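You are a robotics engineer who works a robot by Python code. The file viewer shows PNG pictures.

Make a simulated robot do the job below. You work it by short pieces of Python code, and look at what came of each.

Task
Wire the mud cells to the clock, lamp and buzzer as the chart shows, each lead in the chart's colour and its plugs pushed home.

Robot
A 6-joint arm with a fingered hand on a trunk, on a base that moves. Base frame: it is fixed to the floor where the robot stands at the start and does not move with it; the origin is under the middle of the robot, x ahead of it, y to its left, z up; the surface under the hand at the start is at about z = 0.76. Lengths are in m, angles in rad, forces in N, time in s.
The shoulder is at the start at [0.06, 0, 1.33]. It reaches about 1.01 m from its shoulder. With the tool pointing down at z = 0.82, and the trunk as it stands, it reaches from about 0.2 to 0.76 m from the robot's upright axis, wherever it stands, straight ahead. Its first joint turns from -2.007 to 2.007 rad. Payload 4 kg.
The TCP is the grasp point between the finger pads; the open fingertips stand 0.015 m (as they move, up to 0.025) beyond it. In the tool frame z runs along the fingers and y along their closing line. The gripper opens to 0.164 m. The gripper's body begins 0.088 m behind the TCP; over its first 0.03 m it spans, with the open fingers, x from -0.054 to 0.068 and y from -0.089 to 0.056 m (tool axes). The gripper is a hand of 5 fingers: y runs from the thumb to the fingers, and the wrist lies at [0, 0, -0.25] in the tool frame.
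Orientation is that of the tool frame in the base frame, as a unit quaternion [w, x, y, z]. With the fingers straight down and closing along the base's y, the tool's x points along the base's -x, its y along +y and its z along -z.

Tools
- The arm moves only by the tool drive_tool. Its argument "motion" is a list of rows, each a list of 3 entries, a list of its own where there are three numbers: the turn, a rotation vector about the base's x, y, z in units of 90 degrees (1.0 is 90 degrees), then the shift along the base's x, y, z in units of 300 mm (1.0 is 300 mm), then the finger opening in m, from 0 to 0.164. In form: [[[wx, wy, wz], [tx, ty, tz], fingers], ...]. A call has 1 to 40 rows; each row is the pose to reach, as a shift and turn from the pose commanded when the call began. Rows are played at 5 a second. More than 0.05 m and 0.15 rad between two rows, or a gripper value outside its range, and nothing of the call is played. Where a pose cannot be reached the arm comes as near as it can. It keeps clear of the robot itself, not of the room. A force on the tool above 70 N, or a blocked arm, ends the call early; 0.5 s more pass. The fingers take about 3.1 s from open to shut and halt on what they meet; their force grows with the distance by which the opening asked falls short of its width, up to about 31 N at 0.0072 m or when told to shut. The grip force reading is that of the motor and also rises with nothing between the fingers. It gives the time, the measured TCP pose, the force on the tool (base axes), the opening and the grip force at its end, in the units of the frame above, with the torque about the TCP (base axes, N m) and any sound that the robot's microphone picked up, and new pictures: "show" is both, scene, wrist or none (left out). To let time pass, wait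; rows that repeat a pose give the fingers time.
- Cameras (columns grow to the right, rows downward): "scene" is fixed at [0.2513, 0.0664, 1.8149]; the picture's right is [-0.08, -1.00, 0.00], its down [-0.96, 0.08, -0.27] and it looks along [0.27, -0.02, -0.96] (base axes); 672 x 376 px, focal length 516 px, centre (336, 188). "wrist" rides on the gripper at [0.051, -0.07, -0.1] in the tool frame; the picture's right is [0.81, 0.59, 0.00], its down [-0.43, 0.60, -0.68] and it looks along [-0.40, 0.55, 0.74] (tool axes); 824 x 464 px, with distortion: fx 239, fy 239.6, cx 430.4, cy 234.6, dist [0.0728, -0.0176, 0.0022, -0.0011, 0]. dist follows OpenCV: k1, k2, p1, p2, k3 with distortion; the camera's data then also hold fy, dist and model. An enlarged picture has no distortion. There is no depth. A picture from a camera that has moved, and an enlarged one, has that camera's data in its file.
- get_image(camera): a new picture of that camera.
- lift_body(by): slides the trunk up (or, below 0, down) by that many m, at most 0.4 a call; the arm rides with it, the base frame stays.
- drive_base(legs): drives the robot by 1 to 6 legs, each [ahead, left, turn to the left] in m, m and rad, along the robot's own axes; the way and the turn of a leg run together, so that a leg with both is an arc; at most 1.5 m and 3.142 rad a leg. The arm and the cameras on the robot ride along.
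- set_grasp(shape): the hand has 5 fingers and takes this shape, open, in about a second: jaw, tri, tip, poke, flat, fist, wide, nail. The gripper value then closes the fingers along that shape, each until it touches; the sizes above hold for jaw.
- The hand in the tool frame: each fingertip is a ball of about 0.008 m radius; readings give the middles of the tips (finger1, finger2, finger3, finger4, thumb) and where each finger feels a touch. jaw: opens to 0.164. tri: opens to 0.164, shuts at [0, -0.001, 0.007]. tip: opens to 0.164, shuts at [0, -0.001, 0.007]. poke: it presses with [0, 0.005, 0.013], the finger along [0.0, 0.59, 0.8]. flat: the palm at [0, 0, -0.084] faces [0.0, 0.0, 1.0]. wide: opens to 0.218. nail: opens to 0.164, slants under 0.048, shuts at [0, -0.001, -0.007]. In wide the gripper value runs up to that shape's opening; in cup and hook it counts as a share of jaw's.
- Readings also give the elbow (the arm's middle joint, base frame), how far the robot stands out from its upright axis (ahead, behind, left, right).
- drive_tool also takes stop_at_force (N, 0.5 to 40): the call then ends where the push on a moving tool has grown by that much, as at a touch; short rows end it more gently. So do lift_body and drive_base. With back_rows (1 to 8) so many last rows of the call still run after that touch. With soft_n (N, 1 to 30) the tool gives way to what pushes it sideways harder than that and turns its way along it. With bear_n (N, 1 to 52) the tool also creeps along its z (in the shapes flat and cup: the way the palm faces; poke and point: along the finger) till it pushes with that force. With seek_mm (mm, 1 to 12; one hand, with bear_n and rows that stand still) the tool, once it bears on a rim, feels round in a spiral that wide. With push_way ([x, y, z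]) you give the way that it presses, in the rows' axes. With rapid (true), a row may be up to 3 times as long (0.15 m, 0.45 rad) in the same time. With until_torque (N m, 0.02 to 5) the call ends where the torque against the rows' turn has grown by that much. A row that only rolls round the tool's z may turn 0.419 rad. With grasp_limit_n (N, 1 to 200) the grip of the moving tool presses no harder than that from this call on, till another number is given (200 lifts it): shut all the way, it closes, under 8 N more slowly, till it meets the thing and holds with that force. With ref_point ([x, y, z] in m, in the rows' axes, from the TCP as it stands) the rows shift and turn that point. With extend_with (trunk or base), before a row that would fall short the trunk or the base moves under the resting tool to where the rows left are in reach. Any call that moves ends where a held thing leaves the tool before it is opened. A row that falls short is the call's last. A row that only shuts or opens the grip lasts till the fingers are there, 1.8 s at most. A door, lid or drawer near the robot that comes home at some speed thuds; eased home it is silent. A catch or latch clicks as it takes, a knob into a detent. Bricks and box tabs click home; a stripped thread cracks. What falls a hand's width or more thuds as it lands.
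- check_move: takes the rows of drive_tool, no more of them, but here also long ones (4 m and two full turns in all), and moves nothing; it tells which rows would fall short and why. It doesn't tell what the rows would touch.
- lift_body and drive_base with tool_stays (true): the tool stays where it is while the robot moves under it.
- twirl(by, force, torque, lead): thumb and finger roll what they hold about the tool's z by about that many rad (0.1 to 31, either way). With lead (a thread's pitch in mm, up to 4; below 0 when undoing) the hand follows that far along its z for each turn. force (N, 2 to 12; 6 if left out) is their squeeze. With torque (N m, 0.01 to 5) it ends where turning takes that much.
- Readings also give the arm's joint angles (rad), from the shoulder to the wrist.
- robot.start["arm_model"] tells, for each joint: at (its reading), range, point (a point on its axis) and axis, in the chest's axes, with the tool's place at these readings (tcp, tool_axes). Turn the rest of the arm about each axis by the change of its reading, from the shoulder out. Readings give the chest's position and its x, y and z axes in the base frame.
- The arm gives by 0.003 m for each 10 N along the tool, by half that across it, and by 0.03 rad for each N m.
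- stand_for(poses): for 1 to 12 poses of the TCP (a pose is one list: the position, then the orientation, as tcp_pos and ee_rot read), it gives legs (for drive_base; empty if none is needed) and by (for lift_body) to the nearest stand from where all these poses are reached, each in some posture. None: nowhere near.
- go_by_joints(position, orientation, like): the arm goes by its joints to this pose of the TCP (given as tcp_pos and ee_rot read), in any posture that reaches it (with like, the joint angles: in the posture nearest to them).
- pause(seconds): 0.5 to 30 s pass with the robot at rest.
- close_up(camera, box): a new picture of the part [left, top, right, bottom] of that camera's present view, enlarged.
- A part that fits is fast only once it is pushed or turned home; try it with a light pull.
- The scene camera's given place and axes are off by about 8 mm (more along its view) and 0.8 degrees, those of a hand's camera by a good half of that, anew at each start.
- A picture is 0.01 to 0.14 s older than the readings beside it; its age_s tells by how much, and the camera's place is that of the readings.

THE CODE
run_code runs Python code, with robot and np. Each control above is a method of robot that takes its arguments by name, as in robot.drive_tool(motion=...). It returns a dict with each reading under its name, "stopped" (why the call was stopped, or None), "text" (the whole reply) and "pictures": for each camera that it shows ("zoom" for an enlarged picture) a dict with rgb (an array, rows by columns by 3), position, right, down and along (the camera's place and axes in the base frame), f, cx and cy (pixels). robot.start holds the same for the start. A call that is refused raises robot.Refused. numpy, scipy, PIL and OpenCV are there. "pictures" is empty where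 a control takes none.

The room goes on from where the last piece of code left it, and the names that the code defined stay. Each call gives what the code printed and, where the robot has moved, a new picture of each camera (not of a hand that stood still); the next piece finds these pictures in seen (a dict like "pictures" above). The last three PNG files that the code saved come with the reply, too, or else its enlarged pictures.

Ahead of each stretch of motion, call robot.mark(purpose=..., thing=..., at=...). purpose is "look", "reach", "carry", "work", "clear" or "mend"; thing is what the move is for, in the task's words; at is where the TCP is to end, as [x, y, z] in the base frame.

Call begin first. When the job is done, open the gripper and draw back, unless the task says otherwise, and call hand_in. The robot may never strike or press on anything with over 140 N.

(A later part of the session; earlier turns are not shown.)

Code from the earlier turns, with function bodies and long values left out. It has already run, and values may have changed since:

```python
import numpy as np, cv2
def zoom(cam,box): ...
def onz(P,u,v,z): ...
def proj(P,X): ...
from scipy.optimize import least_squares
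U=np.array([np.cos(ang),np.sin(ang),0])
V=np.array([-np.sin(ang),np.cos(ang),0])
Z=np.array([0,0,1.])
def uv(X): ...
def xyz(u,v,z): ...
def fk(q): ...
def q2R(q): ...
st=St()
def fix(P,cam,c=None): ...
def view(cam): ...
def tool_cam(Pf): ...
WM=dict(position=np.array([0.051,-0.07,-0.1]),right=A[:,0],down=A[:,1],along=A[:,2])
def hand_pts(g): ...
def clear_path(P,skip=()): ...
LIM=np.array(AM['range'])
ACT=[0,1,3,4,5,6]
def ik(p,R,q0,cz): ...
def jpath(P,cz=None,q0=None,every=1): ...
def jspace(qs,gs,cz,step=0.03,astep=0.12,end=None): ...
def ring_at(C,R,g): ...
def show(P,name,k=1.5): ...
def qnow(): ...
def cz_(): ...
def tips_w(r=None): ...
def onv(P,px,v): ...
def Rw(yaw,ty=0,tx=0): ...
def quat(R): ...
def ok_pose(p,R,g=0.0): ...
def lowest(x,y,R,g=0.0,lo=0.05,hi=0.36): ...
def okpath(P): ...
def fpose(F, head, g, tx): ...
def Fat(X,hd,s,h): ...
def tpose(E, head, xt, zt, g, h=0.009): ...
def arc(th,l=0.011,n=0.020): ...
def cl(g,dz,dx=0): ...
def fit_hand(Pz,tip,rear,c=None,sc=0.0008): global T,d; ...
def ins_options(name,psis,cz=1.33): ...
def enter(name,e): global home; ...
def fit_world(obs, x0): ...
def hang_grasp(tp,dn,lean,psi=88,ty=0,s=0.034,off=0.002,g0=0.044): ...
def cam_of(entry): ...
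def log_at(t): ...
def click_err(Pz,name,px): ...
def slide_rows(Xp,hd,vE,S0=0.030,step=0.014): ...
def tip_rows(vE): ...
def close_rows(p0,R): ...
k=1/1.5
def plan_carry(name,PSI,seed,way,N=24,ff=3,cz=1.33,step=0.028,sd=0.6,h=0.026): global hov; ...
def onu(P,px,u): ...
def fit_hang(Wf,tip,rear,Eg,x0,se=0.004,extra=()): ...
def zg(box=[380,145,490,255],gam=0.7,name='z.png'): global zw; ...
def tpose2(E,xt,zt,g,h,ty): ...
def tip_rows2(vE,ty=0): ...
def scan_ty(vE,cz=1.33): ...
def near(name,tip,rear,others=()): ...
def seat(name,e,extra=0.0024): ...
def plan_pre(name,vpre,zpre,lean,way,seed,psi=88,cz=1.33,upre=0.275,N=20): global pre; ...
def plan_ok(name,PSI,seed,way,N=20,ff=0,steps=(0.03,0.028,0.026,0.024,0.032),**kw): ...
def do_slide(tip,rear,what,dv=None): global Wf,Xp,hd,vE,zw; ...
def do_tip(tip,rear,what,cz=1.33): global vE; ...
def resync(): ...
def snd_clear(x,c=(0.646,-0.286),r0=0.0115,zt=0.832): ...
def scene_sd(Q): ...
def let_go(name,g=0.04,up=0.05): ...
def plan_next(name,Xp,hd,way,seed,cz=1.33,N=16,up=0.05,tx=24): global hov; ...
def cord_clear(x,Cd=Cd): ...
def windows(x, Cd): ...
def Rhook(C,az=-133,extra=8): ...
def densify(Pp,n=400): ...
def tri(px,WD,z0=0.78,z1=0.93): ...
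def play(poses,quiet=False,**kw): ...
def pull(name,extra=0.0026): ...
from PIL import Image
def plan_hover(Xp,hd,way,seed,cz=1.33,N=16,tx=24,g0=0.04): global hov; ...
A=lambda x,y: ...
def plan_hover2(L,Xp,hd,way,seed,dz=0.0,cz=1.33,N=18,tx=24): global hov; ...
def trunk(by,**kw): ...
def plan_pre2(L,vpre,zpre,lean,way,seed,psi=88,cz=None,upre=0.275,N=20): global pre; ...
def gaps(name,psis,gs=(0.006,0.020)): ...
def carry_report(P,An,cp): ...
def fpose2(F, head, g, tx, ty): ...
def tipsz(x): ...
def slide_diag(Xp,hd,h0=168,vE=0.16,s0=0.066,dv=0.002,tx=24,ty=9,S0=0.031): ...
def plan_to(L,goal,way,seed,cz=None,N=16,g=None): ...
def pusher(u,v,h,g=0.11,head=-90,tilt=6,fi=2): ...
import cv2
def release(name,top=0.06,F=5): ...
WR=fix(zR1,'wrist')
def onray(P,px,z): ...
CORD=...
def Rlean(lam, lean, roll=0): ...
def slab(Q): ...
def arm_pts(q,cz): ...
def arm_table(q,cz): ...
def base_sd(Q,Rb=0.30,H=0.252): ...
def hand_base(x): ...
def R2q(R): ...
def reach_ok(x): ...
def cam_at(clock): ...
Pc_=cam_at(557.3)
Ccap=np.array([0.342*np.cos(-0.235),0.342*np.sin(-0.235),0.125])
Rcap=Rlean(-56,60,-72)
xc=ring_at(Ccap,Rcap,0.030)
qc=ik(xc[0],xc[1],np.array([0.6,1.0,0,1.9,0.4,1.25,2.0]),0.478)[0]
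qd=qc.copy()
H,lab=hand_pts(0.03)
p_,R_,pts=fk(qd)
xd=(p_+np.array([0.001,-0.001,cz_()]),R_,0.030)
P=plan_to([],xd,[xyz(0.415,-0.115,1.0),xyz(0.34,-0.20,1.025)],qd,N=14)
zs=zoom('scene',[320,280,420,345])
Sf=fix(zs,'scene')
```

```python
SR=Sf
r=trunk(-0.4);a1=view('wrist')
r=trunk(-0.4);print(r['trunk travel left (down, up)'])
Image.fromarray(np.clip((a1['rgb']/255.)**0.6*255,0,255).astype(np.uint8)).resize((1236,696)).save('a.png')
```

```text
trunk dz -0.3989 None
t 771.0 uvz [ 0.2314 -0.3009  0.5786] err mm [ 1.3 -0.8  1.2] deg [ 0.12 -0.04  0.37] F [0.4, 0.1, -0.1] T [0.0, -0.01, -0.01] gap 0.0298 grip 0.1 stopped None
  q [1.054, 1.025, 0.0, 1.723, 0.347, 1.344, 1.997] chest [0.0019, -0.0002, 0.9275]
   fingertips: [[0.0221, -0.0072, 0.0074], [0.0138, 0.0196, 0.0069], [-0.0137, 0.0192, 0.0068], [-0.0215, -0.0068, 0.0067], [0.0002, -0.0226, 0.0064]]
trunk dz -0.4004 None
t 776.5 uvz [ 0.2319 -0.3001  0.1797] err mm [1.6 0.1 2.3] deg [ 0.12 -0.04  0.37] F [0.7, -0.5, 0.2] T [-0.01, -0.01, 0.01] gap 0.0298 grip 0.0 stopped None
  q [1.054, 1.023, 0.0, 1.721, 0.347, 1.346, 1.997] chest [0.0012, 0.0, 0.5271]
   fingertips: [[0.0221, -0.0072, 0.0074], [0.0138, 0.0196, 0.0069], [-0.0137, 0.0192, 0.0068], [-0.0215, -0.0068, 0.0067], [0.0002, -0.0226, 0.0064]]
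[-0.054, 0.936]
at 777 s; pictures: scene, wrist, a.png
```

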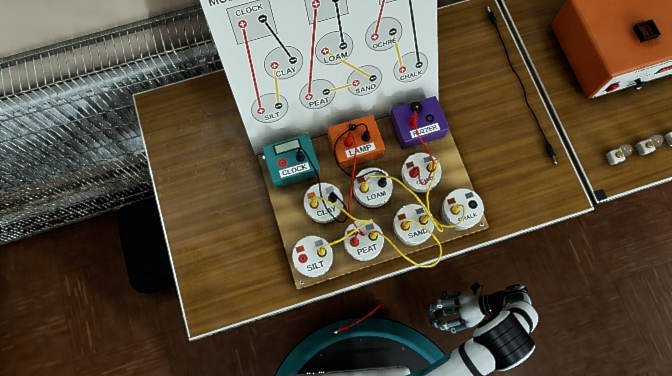

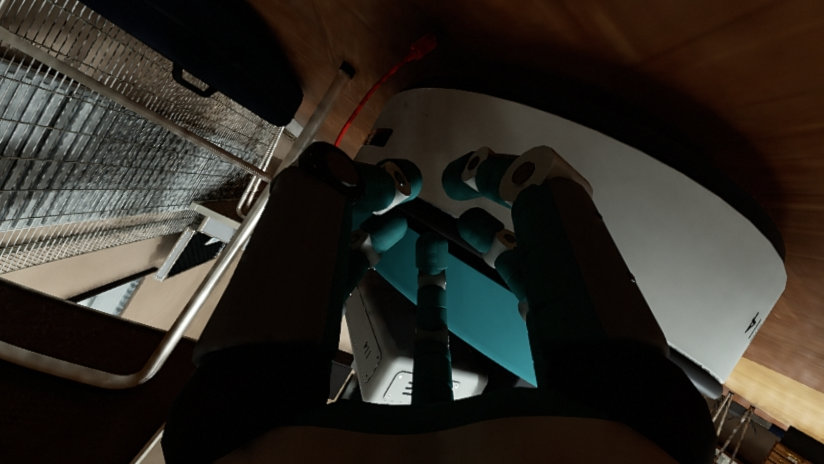

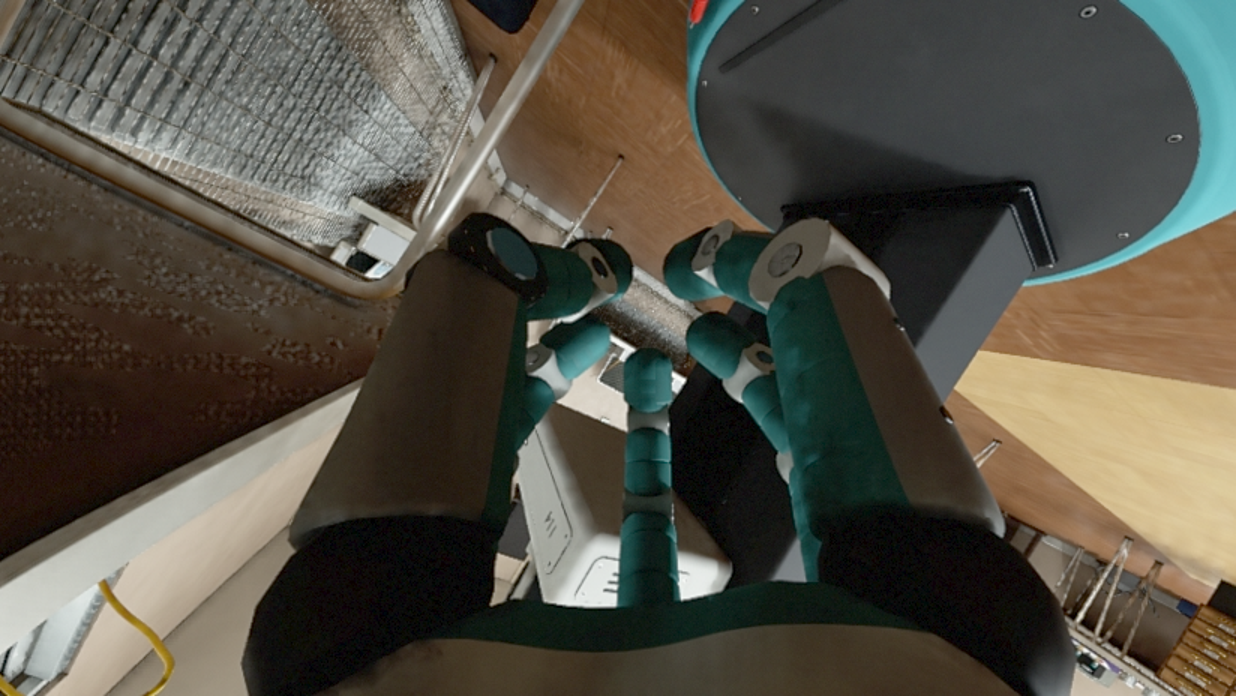

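```python
zA=zoom('wrist',[310,15,470,165]);WA=fix(zA,'wrist');show(np.clip((zA['rgb']/255.)**0.45*255,0,255).astype(np.uint8),'a.png',1.5)
r=trunk(-0.049)
zB=zoom('wrist',[290,25,460,185]);WB=fix(zB,'wrist');show(np.clip((zB['rgb']/255.)**0.45*255,0,255).astype(np.uint8),'b.png',1.5)
```

```text
trunk dz -0.0512 None
t 777.7 uvz [ 0.2298 -0.3006  0.131 ] err mm [-0.4 -0.9  2.6] deg [ 0.12 -0.04  0.37] F [0.6, -0.7, 0.3] T [0.0, 0.01, 0.0] gap 0.0298 grip 0.1 stopped None
  q [1.054, 1.016, 0.0, 1.728, 0.347, 1.346, 1.997] chest [0.0, -0.0001, 0.4759]
   fingertips: [[0.0221, -0.0072, 0.0074], [0.0138, 0.0196, 0.0069], [-0.0137, 0.0192, 0.0068], [-0.0215, -0.0068, 0.0067], [0.0002, -0.0226, 0.0064]]
at 778 s; pictures: scene, wrist, a.png, b.png
```

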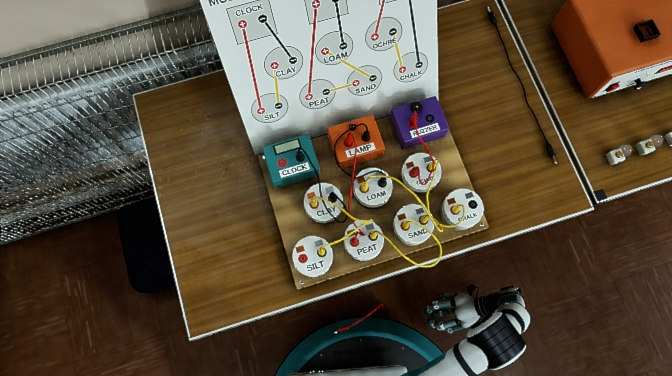

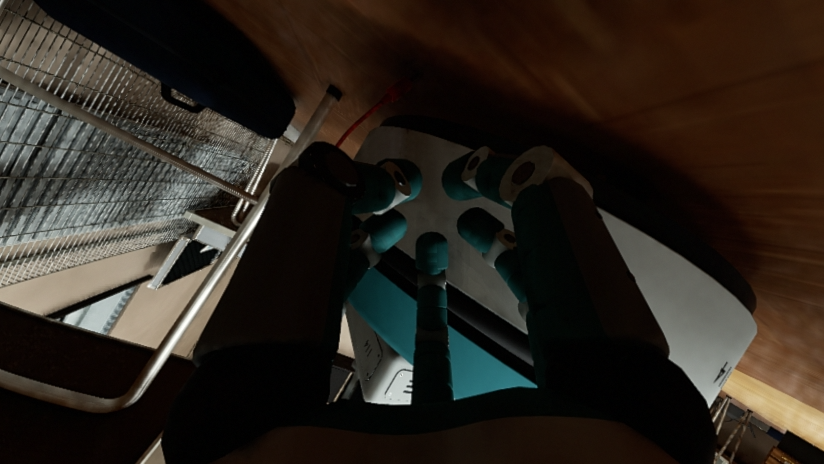

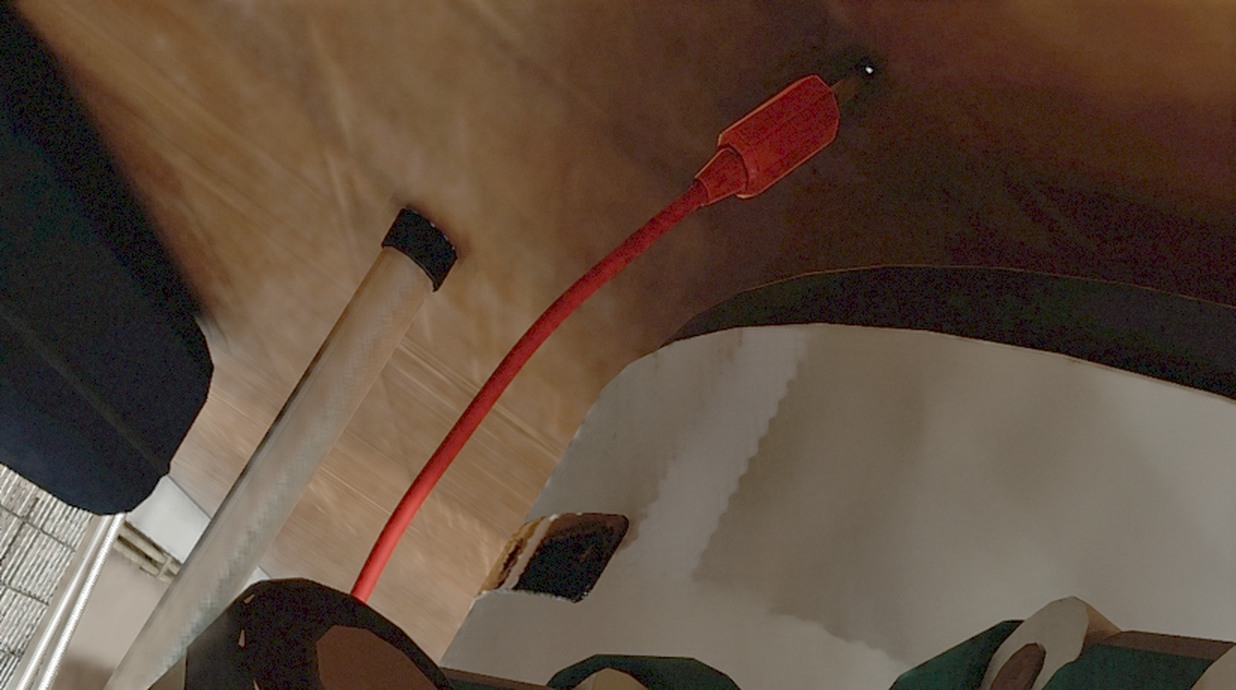

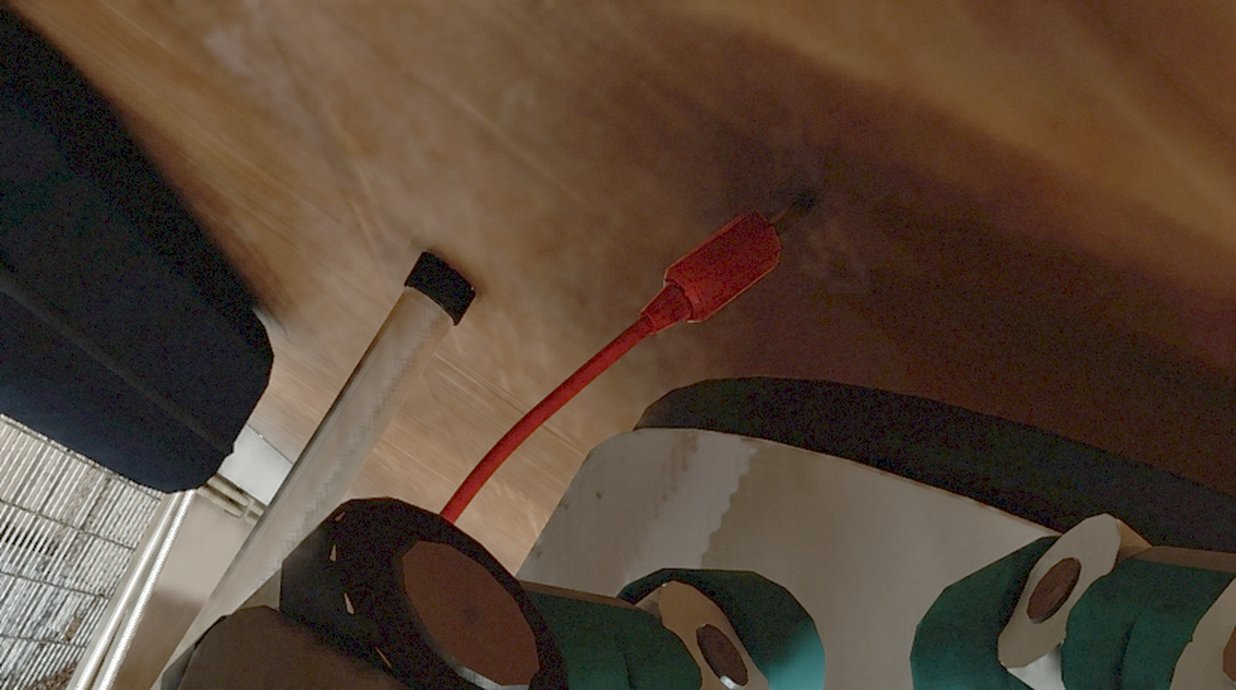

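```python
def tri(obs,x0):
    f=lambda X:np.concatenate([(proj(P_,X)-px)/P_['f']*np.linalg.norm(X-P_['position'])/(sg*1e-3) for P_,px,sg in obs])
    s=least_squares(f,x0,x_scale=0.001);return s.x,s.fun.round(1)
Qr,f_=tri([(WA,A(700,193),1),(WB,A(648,322),1),(SR,A(603,266),2),(WR,A(587,374),3)],np.array([0.33,-0.08,0.05]));print('Q rear',Qr.round(4),np.hypot(*Qr[:2]),f_)
Qt,f_=tri([(WA,A(868,66),1),(WB,A(803,200),1)],np.array([0.31,-0.08,0.0]));print('Q tip',Qt.round(4),np.hypot(*Qt[:2]),f_,np.linalg.norm(Qt-Qr), onray(WA,(868,66),0.001).round(4))
def polyd(p,Pl):
    a,b=Pl[:-1],Pl[1:];t=np.clip(((p-a)*(b-a)).sum(1)/((b-a)**2).sum(1),0,1);return np.linalg.norm(a+t[:,None]*(b-a)-p,axis=1).min()
curves=[(WB,np.array([(648,322),(600,364),(550,405),(505,445),(470,487),(447,520)])*k,1.0),(SR,np.array([(603,266),(609,240),(613,218),(616,206),(610,210),(598,214),(580,230),(545,262),(500,296)])*k,2.0),(WR,np.array([(586,376),(580,410),(565,455),(535,510),(505,543),(487,563),(470,535),(472,505),(490,455)])*k,2.0)]
CD=[Qr]
for px in [(640,243),(580,292),(530,343),(480,407),(430,475),(395,528),(360,597)]:
    o=WA['position'];dd=onz(WA,px[0]*k,px[1]*k,o[2]-0.01)-o;dd/=np.linalg.norm(dd)
    if dd[1]<0: dd=-dd
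    best=None
    for t in np.arange(0.12,0.35,0.001):
        X=o+t*dd;e_=[polyd(proj(P_,X),Pl)/P_['f']*np.linalg.norm(X-P_['position'])*1e3 for P_,Pl,sg in curves]
        c=sum((min(a,6)/c_[2])**2 for a,c_ in zip(e_,curves))
        if best is None or c<best[0]: best=(c,X,e_)
    CD.append(best[1]);print(px,best[1].round(4),'r %.4f'%np.hypot(*best[1][:2]),np.round(best[2],1))
CD=np.array(CD)
```

```text
Q rear [ 0.3229 -0.0847  0.0496] 0.33377395013424405 [-0.1 -1.8 -0.1  1.9  0.   1.   0.6 -0.1]
Q tip [ 0.3048 -0.0723 -0.0036] 0.31329242466058277 [-1.2 -0.8  1.3  0.8] 0.05750710753685117 [ 0.3052 -0.0797  0.001 ]
(640, 243) [ 0.3272 -0.085   0.0674] r 0.3381 [2.5 0.6 0.9]
(580, 292) [ 0.3323 -0.0856  0.0837] r 0.3431 [2.3 0.6 2. ]
(530, 343) [ 0.3355 -0.0855  0.0985] r 0.3462 [2.1 0.8 2.4]
(480, 407) [ 0.3364 -0.0694  0.1111] r 0.3435 [ 2.   2.1 12.6]
(430, 475) [ 0.339  -0.0851  0.1324] r 0.3495 [24.2  1.8  2.7]
(395, 528) [ 0.3395 -0.084   0.1452] r 0.3498 [38.8  1.4  2.9]
(360, 597) [ 0.3385 -0.0813  0.1608] r 0.3481 [56.7  0.4  2.8]
at 778 s; pictures: none, as the robot has not moved
```

```python
CD[4]=(CD[3]+CD[5])/2
Cc=np.array([0.3352,-0.0850,0.098])
def cord_gap(x,Cd_):
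    S=np.vstack([a+(b-a)*t for a,b in zip(Cd_[:-1],Cd_[1:]) for t in np.linspace(0,1,6,endpoint=False)]);H,lab=hand_pts(x[2]);Q=x[0]+H[:,:3]@x[1].T
    dd=np.linalg.norm(Q[:,None]-S[None],axis=2).min(1)-H[:,3]-0.00175;return round(float(dd.min()),4),lab[dd.argmin()]
CDx=np.vstack([CD,CORD[[7,6,5,4]]+np.array([0.002,-0.002,0])])
for lam,lean in ((-56,60),(-56,54),(-56,48),(-50,48),(-48,44)):
    R=Rlean(lam,lean,-72);x=ring_at(Cc,R,0.034);q=ik(x[0],x[1],qc,cz_())[0]
    print(lam,lean,q[ACT].round(2),'table %.3f'%arm_table(q,cz_()),hand_base(x),cord_gap(x,CDx),reach_ok(x))
```

```text
-56 60 [0.59 1.1  1.77 0.34 1.31 1.99] table 0.060 (0.0189, 'f3.0', 0.064) (0.0039, 'f1.0') True
-56 54 [0.58 1.02 1.85 0.34 1.2  2.  ] table 0.040 (0.0176, 'f3.0', 0.068) (0.0057, 'f1.0') True
-56 48 [0.56 0.95 1.93 0.34 1.08 2.  ] table 0.023 (0.0164, 'f3.0', 0.07) (0.0073, 'f1.0') True
-50 48 [0.52 0.96 1.9  0.29 1.1  1.99] table 0.020 (0.0167, 'f3.0', 0.07) (0.0075, 'f1.0') True
-48 44 [0.5  0.92 1.95 0.27 1.03 1.99] table 0.009 (0.016, 'f3.0', 0.071) (0.0086, 'f1.0') True
at 778 s; pictures: scene, wrist
```

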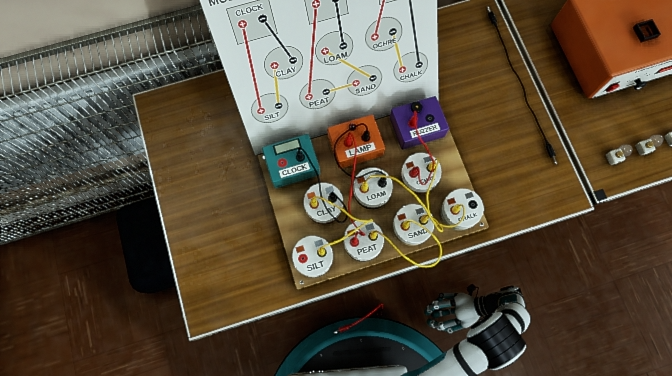

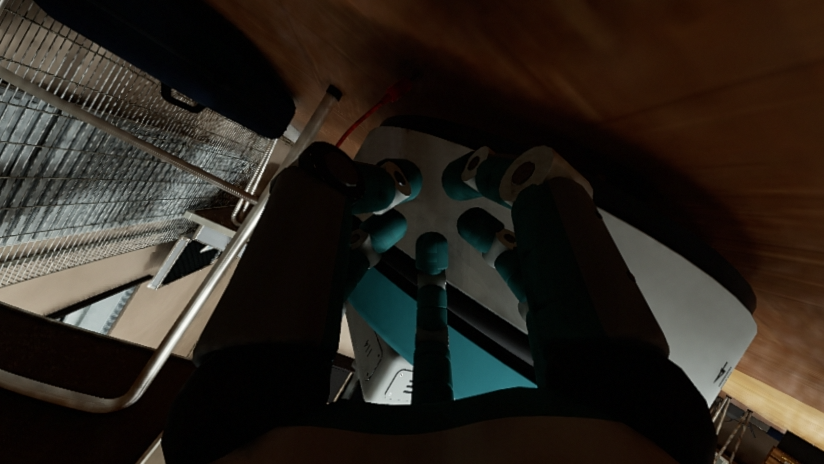

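```python
st.p=st.p+0.0008*U-0.0005*V+0.002*Z
Rcap=Rlean(-56,55,-72);bk=np.array([np.cos(np.radians(-56)),np.sin(np.radians(-56)),0])
pre=ring_at(Cc+0.04*bk+0.004*Z,Rcap,0.034)
q1=ik(pre[0],pre[1],qc,cz_())[0];q0=ik(st.p,st.R,qnow(),cz_())[0]
P=jspace(np.linspace(q0,q1,6),np.linspace(0.03,0.034,6),cz_(),step=0.024,astep=0.08,end=pre)
def low_report(P):
    q=qnow()
    for x in P:
        q=ik(x[0],x[1],q,cz_())[0];A_=arm_pts(q,cz_());H,lab=hand_pts(x[2]);Q=np.vstack([A_,np.c_[x[0]+H[:,:3]@x[1].T,H[:,3]]])
        print(x[0].round(3),'table %.3f'%arm_table(q,cz_()),'leg %.3f'%(np.hypot(Q[:,0]-0.512,Q[:,1]+0.416)-Q[:,3]-0.015).min(),hand_base(x),cord_gap(x,CDx))
low_report(P);assert okpath(P)
robot.mark(purpose='mend',thing='fallen red lead, reach for its cord',at=[float(a) for a in P[-1][0]])
r=play(P)
zC=zoom('wrist',[300,90,520,330]);WC=fix(zC,'wrist');im=np.clip((zC['rgb']/255.)**0.45*255,0,255).astype(np.uint8).copy()
for X in list(CDx)+[Qt]: q=proj(WC,X);cv2.circle(im,(int(round(q[0])),int(round(q[1]))),2,(0,255,0),-1)
show(im,'z.png',1.5)
```

```text
[ 0.3   -0.232  0.128] table 0.120 leg 0.119 (0.0489, 'f3.0', 0.096) (0.1214, 'f4.0')
[ 0.314 -0.214  0.124] table 0.103 leg 0.087 (0.0494, 'f3.0', 0.092) (0.1, 'f4.0')
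[ 0.327 -0.195  0.12 ] table 0.088 leg 0.060 (0.0497, 'f3.0', 0.087) (0.0788, 'f4.0')
[ 0.338 -0.175  0.116] table 0.075 leg 0.043 (0.0497, 'f3.0', 0.083) (0.0581, 'f4.0')
[ 0.348 -0.154  0.112] table 0.064 leg 0.041 (0.0495, 'f3.0', 0.079) (0.0388, 'f4.0')
[ 0.357 -0.133  0.108] table 0.056 leg 0.053 (0.0491, 'f3.0', 0.074) (0.023, 'f4.0')
[ 0.36  -0.122  0.105] table 0.054 leg 0.064 (0.0488, 'f3.0', 0.072) (0.0183, 'f4.0')
t 779.6 uvz [ 0.3219 -0.1988  0.1056] err mm [-2.   0.6  0.2] deg [0.11 0.14 0.08] F [0.0, 0.4, -0.2] T [-0.01, 0.02, 0.02] gap 0.0329 grip 0.1 stopped None
  q [0.614, 1.063, 0.0, 1.719, 0.307, 1.3, 2.014] chest [0.0003, 0.0002, 0.4759]
   fingertips: [[0.0236, -0.0081, 0.007], [0.0144, 0.0199, 0.0074], [-0.0146, 0.0197, 0.0065], [-0.0237, -0.0083, 0.0067], [-0.0004, -0.0242, 0.0074]]
   joints allow a turn about the tool's z of: [0.873, -4.887]
at 780 s; pictures: scene, wrist, z.png
```

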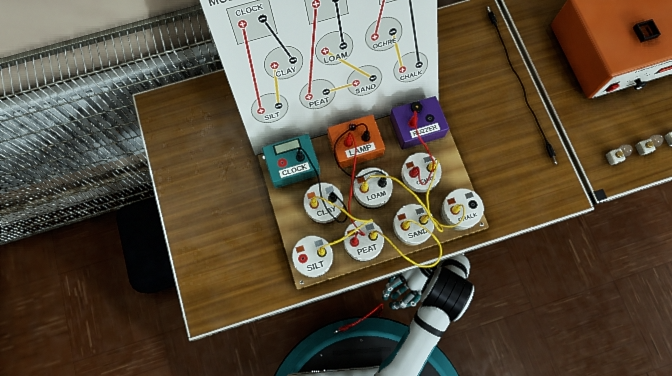

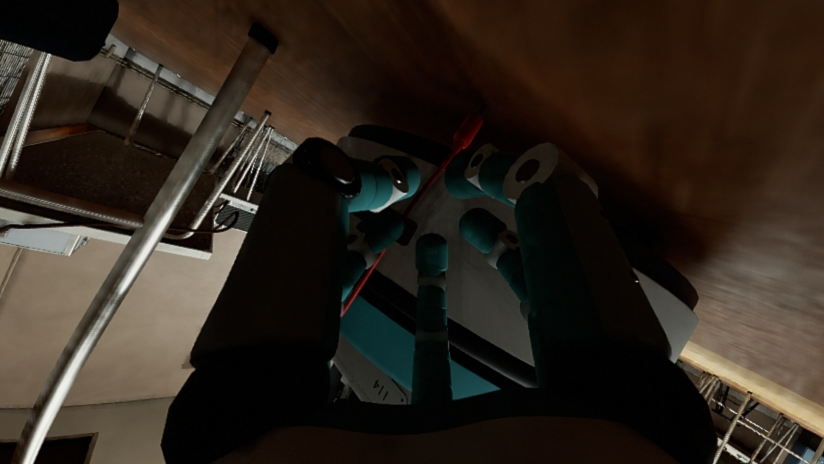

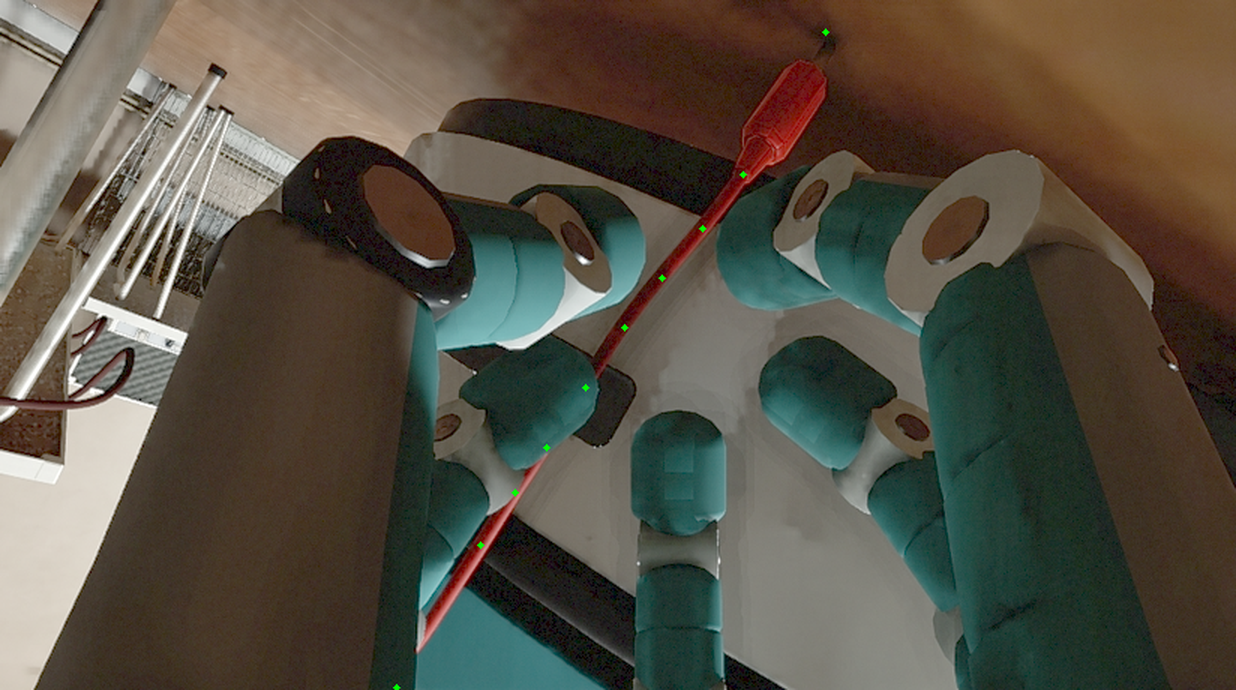

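```python
P=[ring_at(Cc+a*bk+b*Z,Rcap,0.034) for a,b in ((0.029,0.003),(0.018,0.002),(0.008,0.001),(0.0,0.0))]
low_report(P);assert okpath(P)
robot.mark(purpose='mend',thing='fallen red lead, close the fingers round its cord',at=[float(a) for a in P[-1][0]])
r=play(P)
zC=zoom('wrist',[340,110,520,300]);WC=fix(zC,'wrist');im=np.clip((zC['rgb']/255.)**0.45*255,0,255).astype(np.uint8).copy()
for X in list(CDx)+[Qt]: q=proj(WC,X);cv2.circle(im,(int(round(q[0])),int(round(q[1]))),2,(0,255,0),-1)
q=proj(tool_cam(zC),np.array([0,0,0.006]));cv2.circle(im,(int(round(q[0])),int(round(q[1]))),5,(255,255,0),1)
show(im,'z.png',1.5)
zs=zoom('scene',[350,275,430,325]);show(np.clip((zs['rgb']/255.)**0.55*255,0,255).astype(np.uint8),'s.png',1.5)
```

```text
[ 0.354 -0.113  0.104] table 0.050 leg 0.075 (0.0401, 'f3.0', 0.071) (0.0091, 'f4.0')
[ 0.348 -0.104  0.103] table 0.047 leg 0.085 (0.0315, 'f3.0', 0.07) (0.003, 'f4.0')
[ 0.342 -0.096  0.102] table 0.045 leg 0.095 (0.0238, 'f3.0', 0.069) (0.0037, 'f4.0')
[ 0.338 -0.089  0.101] table 0.043 leg 0.103 (0.0178, 'f3.0', 0.068) (0.0054, 'f1.0')
t 781.6 uvz [ 0.3088 -0.1623  0.0998] err mm [-0.6  0.1 -1.6] deg [0.17 0.22 0.1 ] F [-0.4, 0.1, -0.2] T [-0.01, 0.01, 0.0] gap 0.0329 grip 0.1 stopped None
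  q [0.585, 1.035, 0.0, 1.833, 0.34, 1.218, 1.995] chest [0.0003, 0.0003, 0.4759]
   fingertips: [[0.0236, -0.0081, 0.007], [0.0144, 0.0199, 0.0074], [-0.0146, 0.0197, 0.0065], [-0.0237, -0.0083, 0.0067], [-0.0004, -0.0242, 0.0074]]
   joints allow a turn about the tool's z of: [0.873, -4.887]
at 782 s; pictures: scene, wrist, z.png, s.png
```

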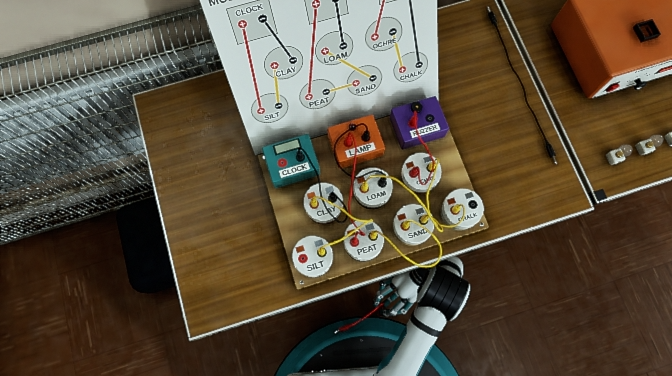

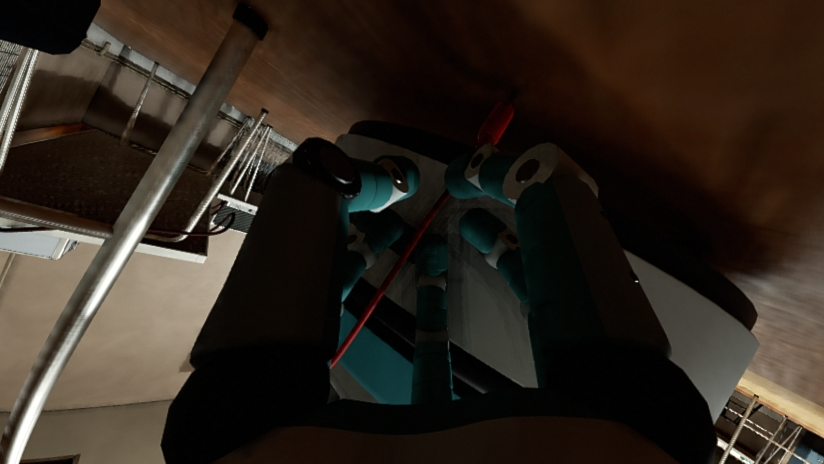

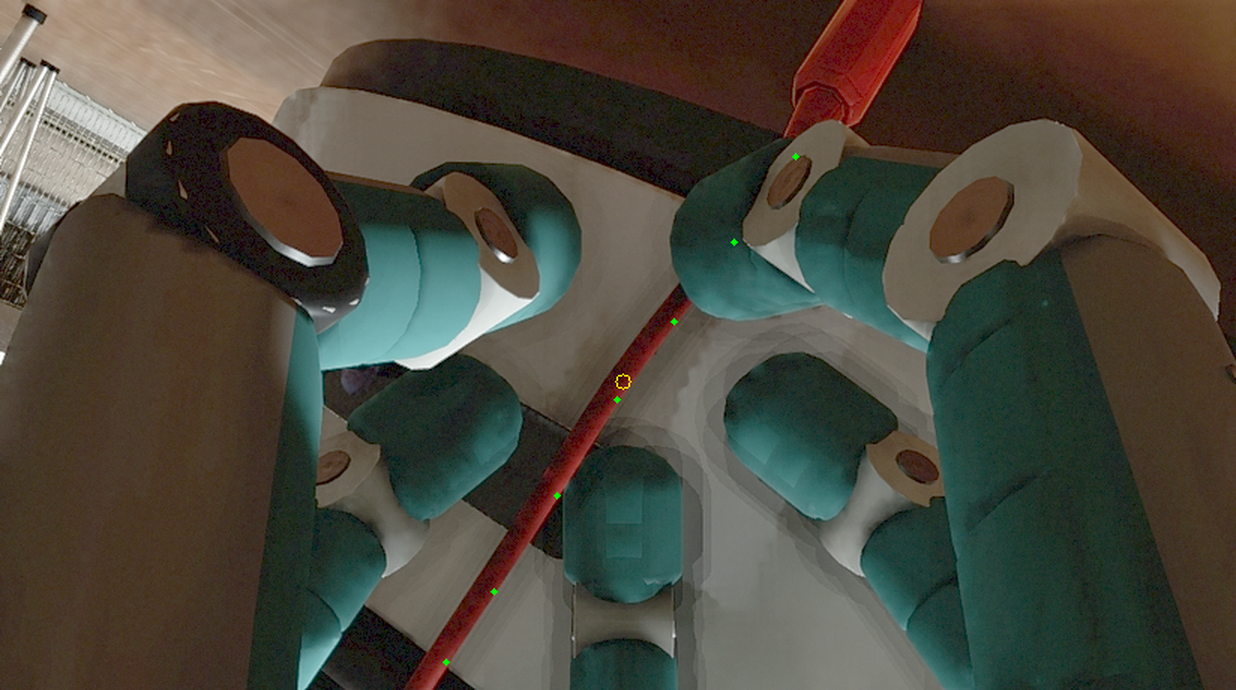

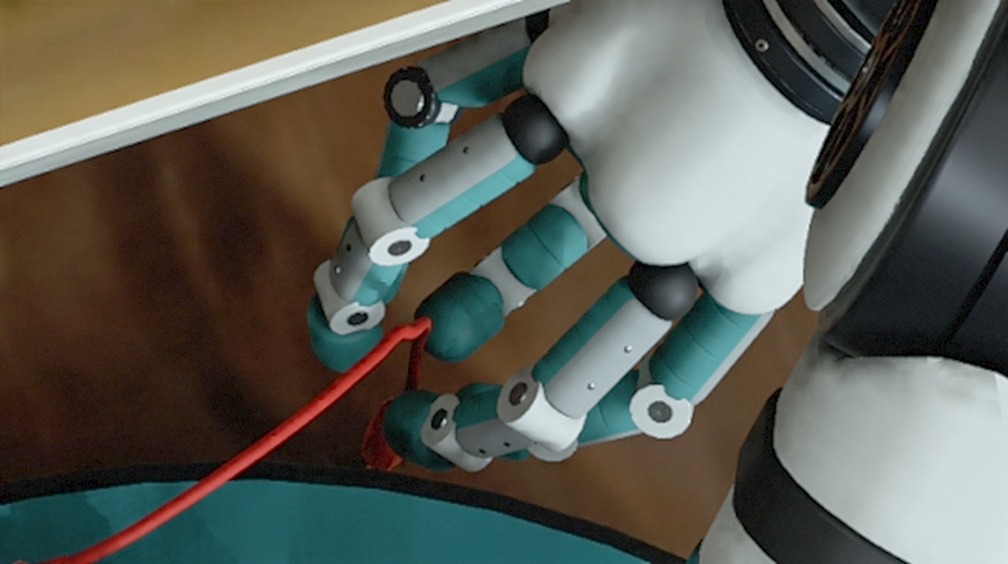

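```python
x=(st.p.copy(),st.R.copy());r=play([(x[0],x[1],0.005)],grasp_limit_n=15)
zC=zoom('wrist',[340,90,540,300]);show(np.clip((zC['rgb']/255.)**0.45*255,0,255).astype(np.uint8),'z.png',1.5)
zs=zoom('scene',[330,275,430,340]);show(np.clip((zs['rgb']/255.)**0.55*255,0,255).astype(np.uint8),'s.png',1.5)
```

```text
t 782.9 uvz [ 0.3088 -0.1623  0.0999] err mm [-0.6  0.1 -1.5] deg [0.11 0.14 0.08] F [0.5, -0.2, -0.1] T [-0.01, 0.04, 0.0] gap 0.0074 grip 11.6 stopped None
  q [0.585, 1.035, 0.0, 1.833, 0.34, 1.218, 1.995] chest [0.0003, 0.0003, 0.4759]
   mean force: [0.12, 0.06, 0.08]
   fingertips: [[0.0093, -0.0022, 0.0062], [0.0063, 0.0079, 0.0051], [-0.006, 0.0066, 0.0046], [-0.0095, -0.003, 0.0053], [0.0, -0.0101, 0.0061]]
   joints allow a turn about the tool's z of: [0.873, -4.887]
at 783 s; pictures: scene, wrist, z.png, s.png
```

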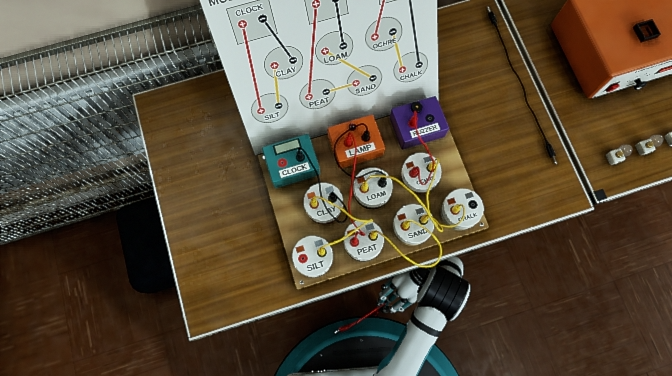

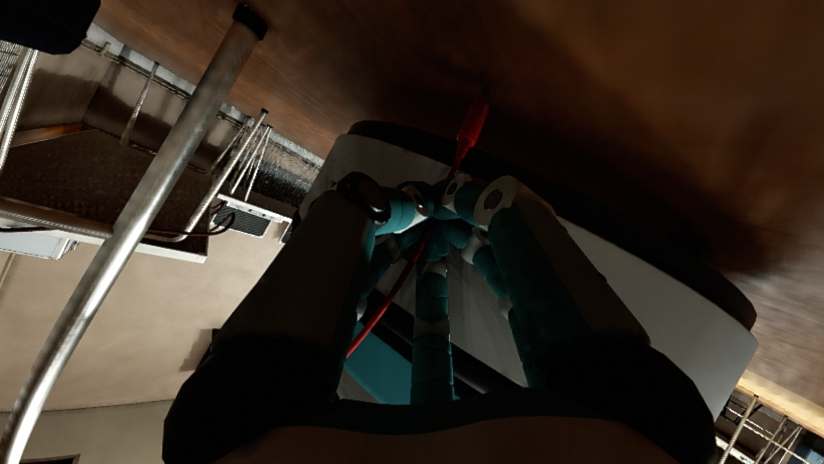

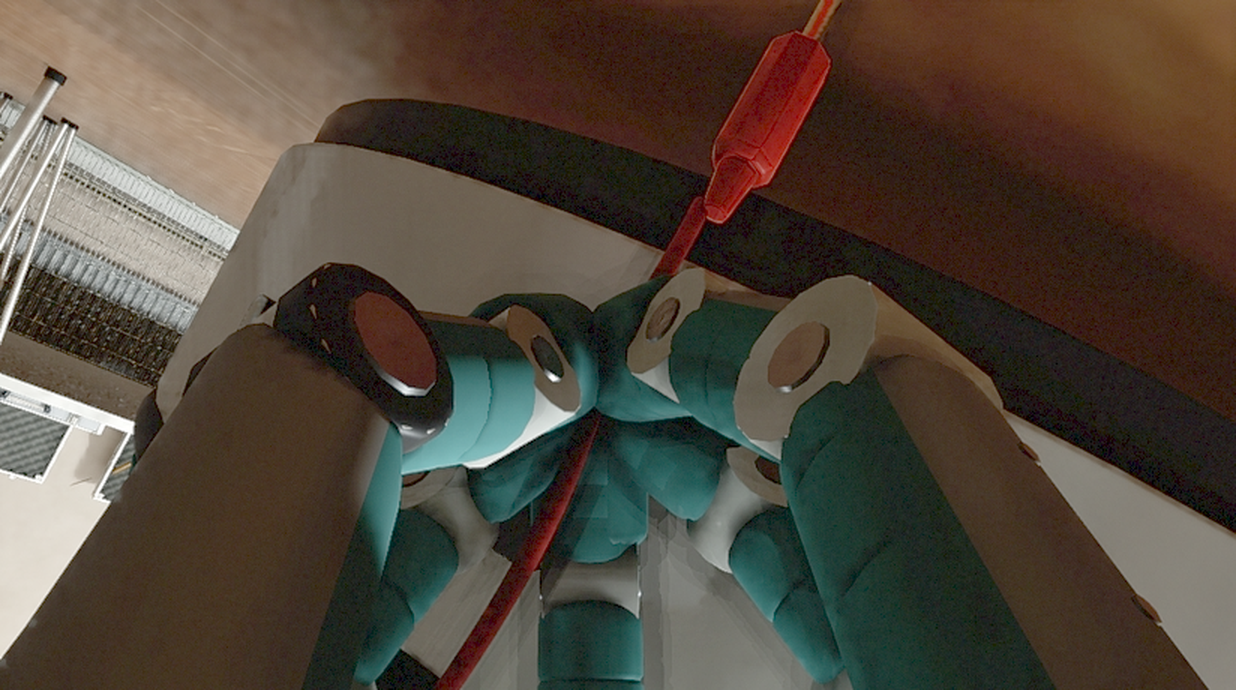

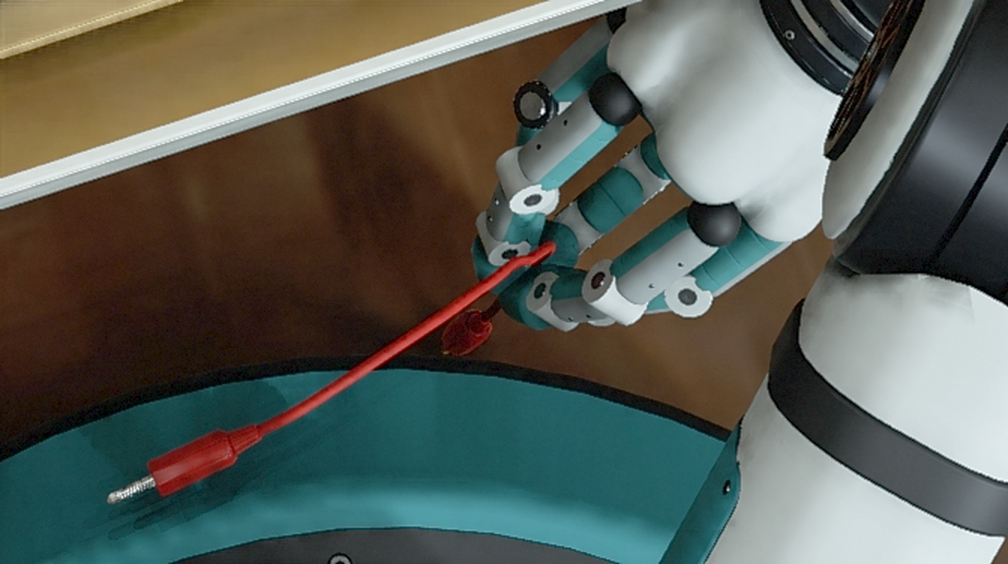

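```python
goal=ring_at(np.array([0.315,-0.215,0.33]),Rlean(-62,25,-72),0.005)
P=plan_to([],goal,[np.array([0.352,-0.125,0.125]),np.array([0.340,-0.185,0.21])],[0.8,0.4,0,2.3,0.3,0.9,2.0],N=14)
jpath(P,every=3);low_report(P)
qe=jpath(P,every=0);H,lab=hand_pts(0.005)
print('max u hand',(uv(goal[0]+H[:,:3]@goal[1].T)[:,0]+H[:,3]).max(),'arm',(uv(arm_pts(qe,1.0)[:,:3])[:,0]+arm_pts(qe,1.0)[:,3]).max(),uv(goal[0]))
print([round(np.linalg.norm(x[0]-np.array([0.281,0.022,0.258])),3) for x in P])
```

```text
goal q [0.79 0.22 0.   2.11 0.13 1.23 2.11]
0 [0.6  1.   1.84 0.33 1.2  2.  ] dq 0.04 e 0.0000 margin 0.21 elbow [ 0.27 -0.25  0.64] wrist [ 0.38 -0.36  0.26]
3 [0.71 0.73 1.94 0.23 1.18 2.05] dq 0.10 e 0.0000 margin 0.23 elbow [ 0.21 -0.23  0.71] wrist [ 0.35 -0.4   0.37]
6 [0.77 0.4  2.06 0.16 1.21 2.09] dq 0.11 e 0.0000 margin 0.20 elbow [ 0.15 -0.16  0.79] wrist [ 0.31 -0.4   0.5 ]
8 [0.79 0.22 2.11 0.13 1.23 2.11] dq 0.06 e 0.0000 margin 0.18 elbow [ 0.12 -0.11  0.81] wrist [ 0.29 -0.38  0.56]
max dq 0.12 max e 0.0000 min margin 0.18
[ 0.345 -0.103  0.109] table 0.035 leg 0.093 (0.0391, 'f3.0', 0.087) (-0.0015, 'f4.0')
[ 0.352 -0.131  0.13 ] table 0.027 leg 0.077 (0.0534, 'f3.1', 0.109) (0.0244, 'f4.0')
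[ 0.349 -0.154  0.157] table 0.029 leg 0.069 (0.0582, 'f3.2', 0.135) (0.0485, 'f4.0')
[ 0.344 -0.173  0.186] table 0.043 leg 0.066 (0.0604, 'f3.2', 0.165) (0.0706, 'f4.0')
[ 0.339 -0.188  0.218] table 0.058 leg 0.070 (0.0619, 'f3.1', 0.197) (0.0878, 'f4.0')
[ 0.333 -0.2    0.25 ] table 0.061 leg 0.078 (0.0655, 'f3.0', 0.23) (0.1081, 'f4.0')
[ 0.327 -0.209  0.284] table 0.069 leg 0.090 (0.0724, 'f3.0', 0.264) (0.1321, 'f4.0')
[ 0.32  -0.216  0.318] table 0.074 leg 0.106 (0.0882, 'f3.0', 0.298) (0.1547, 'f4.0')
[ 0.316 -0.217  0.335] table 0.075 leg 0.115 (0.0987, 'f3.0', 0.316) (0.1662, 'f4.0')
max dq 0.12 max e 0.0000 min margin 0.18
max u hand 0.3573618046788752 arm 0.3370164396227767 [ 0.2595 -0.2826  0.3354]
[np.float64(0.205), np.float64(0.211), np.float64(0.214), np.float64(0.218), np.float64(0.222), np.float64(0.228), np.float64(0.237), np.float64(0.248), np.float64(0.254)]
at 783 s; pictures: scene, wrist
```

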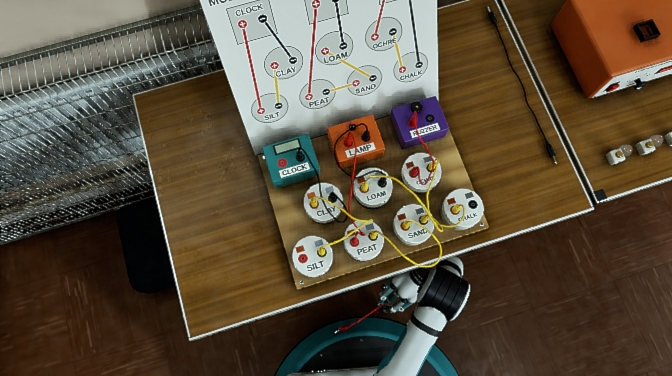

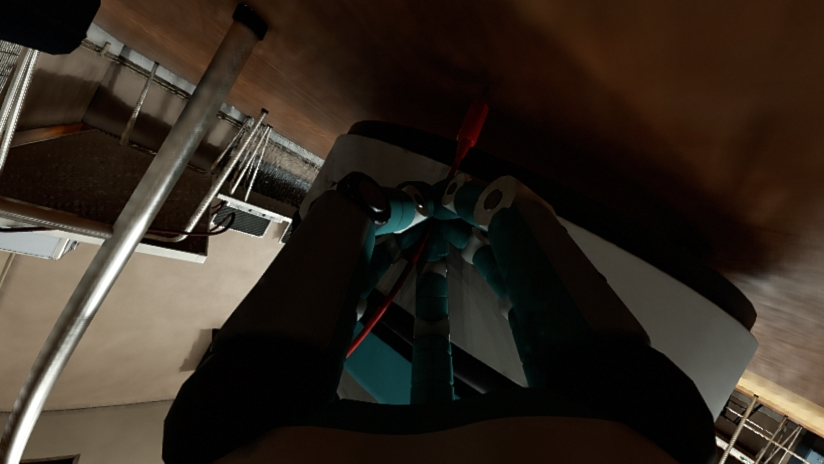

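```python
import time
w=robot.get_image(camera='wrist')['pictures']['wrist'];s=robot.get_image(camera='scene')['pictures']['scene']
show(w['rgb'],'w.png',1.5);show(s['rgb'],'s.png',1.5)
print(st.p,st.g,qnow(),LIM)
```

```text
[ 0.3379 -0.0891  0.1014] 0.005 [0.585 1.035 0.    1.833 0.34  1.218 1.995] [[-1.9548  1.9548]
 [-0.3142  2.7053]
 [ 0.      0.    ]
 [ 0.0349  2.5656]
 [-2.8623  2.8623]
 [-1.4137  1.4137]
 [-3.002   3.002 ]]
at 783 s; pictures: w.png, s.png
```

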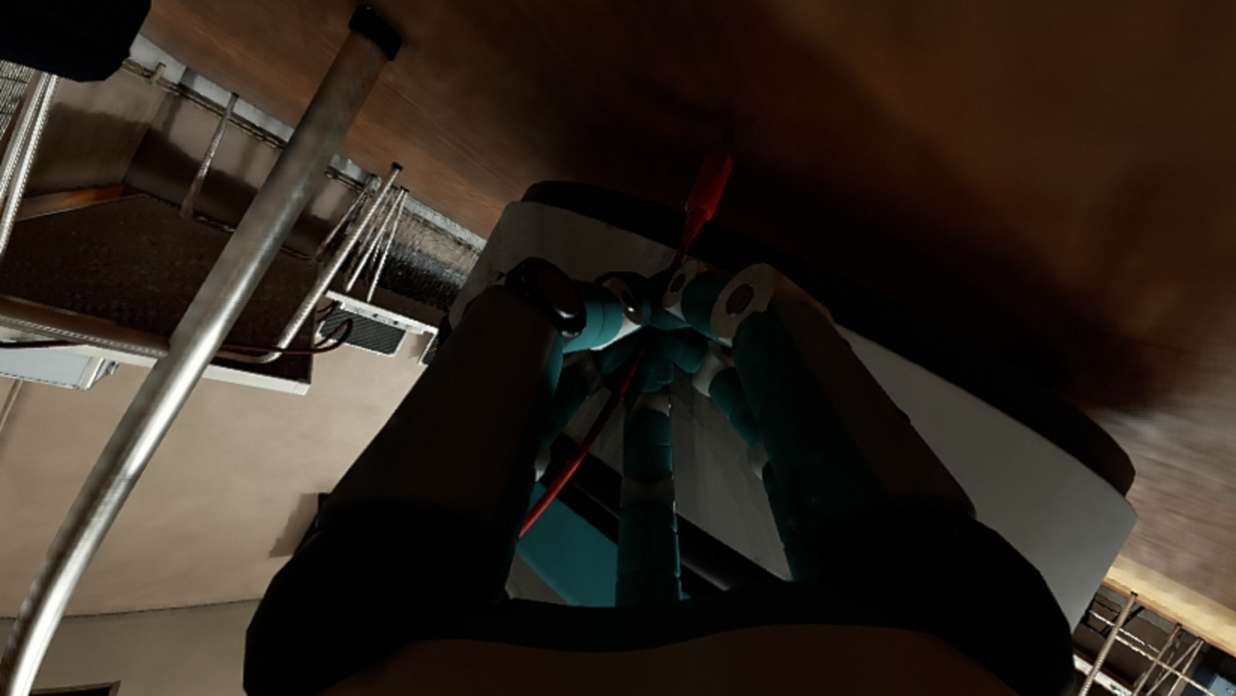

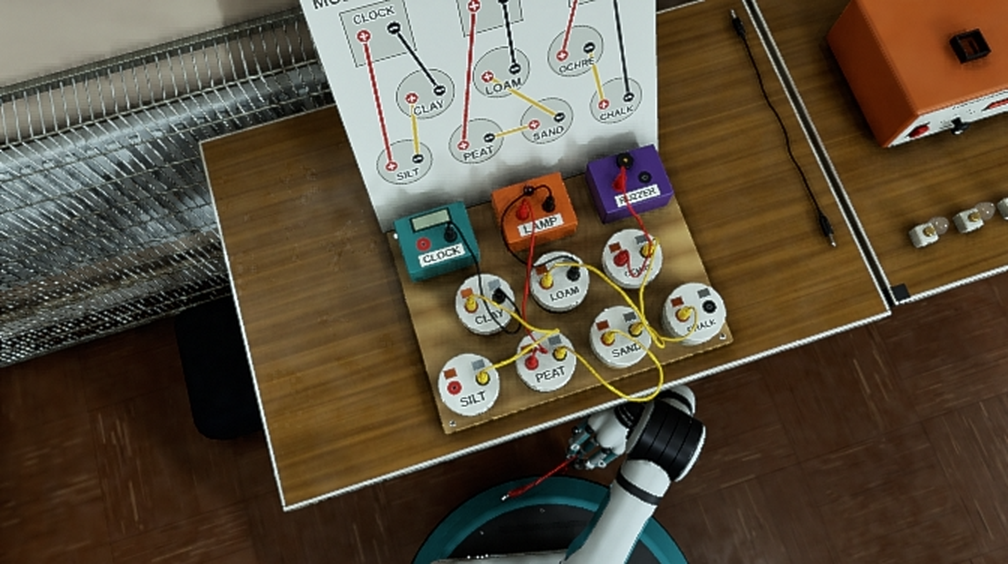

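```python
def maxu(x,q):
    A_=arm_pts(q,cz_());H,lab=hand_pts(x[2]);Q=np.c_[x[0]+H[:,:3]@x[1].T,H[:,3]]
    return round(float((uv(A_[:,:3])[:,0]+A_[:,3]).max()),3),round(float((uv(Q[:,:3])[:,0]+Q[:,3]).max()),3)
for C,lam,lean,roll in [([0.26,-0.29,0.34],-62,20,-72),([0.24,-0.31,0.34],-70,15,-72),([0.24,-0.33,0.30],-70,10,-72),([0.22,-0.33,0.30],-80,10,-72),([0.22,-0.35,0.25],-80,5,-72),([0.25,-0.35,0.25],-80,0,-72)]:
    x=ring_at(np.array(C),Rlean(lam,lean,roll),0.005);q,e,pts=ik(x[0],x[1],np.array([1.0,0.5,0,2.2,0.3,0.9,2.0]),cz_())
    print(C,lam,lean,q.round(2),round(e,4),maxu(x,q),'table %.3f'%arm_table(q,cz_()),hand_base(x),uv(x[0]).round(3))
```

```text
[0.26, -0.29, 0.34] -62 20 [0.99 0.2  0.   2.08 0.03 1.21 1.96] 0.0 (0.261, 0.285) table 0.124 (0.1114, 'f3.0', 0.326) [ 0.189 -0.343  0.346]
[0.24, -0.31, 0.34] -70 15 [1.07 0.15 0.   2.13 0.04 1.13 2.01] 0.0 (0.223, 0.247) table 0.152 (0.1123, 'f3.0', 0.327) [ 0.165 -0.357  0.346]
[0.24, -0.33, 0.3] -70 10 [1.09 0.2  0.   2.17 0.03 0.95 2.  ] 0.0 (0.215, 0.242) table 0.160 (0.1005, 'f3.0', 0.288) [ 0.16  -0.376  0.306]
[0.22, -0.33, 0.3] -80 10 [1.15 0.18 0.   2.2  0.05 0.94 2.1 ] 0.0 (0.188, 0.207) table 0.180 (0.09, 'f3.0', 0.288) [ 0.14  -0.372  0.306]
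[0.22, -0.35, 0.25] -80 5 [1.15 0.27 0.   2.23 0.03 0.73 2.1 ] 0.0 (0.185, 0.203) table 0.174 (0.077, 'f3.2', 0.239) [ 0.136 -0.391  0.256]
[0.25, -0.35, 0.25] -80 0 [ 1.07  0.25  0.    2.25 -0.    0.64  2.21] 0.0 (0.215, 0.233) table 0.162 (0.0861, 'f3.2', 0.24) [ 0.165 -0.397  0.256]
at 783 s; pictures: none, as the robot has not moved
```

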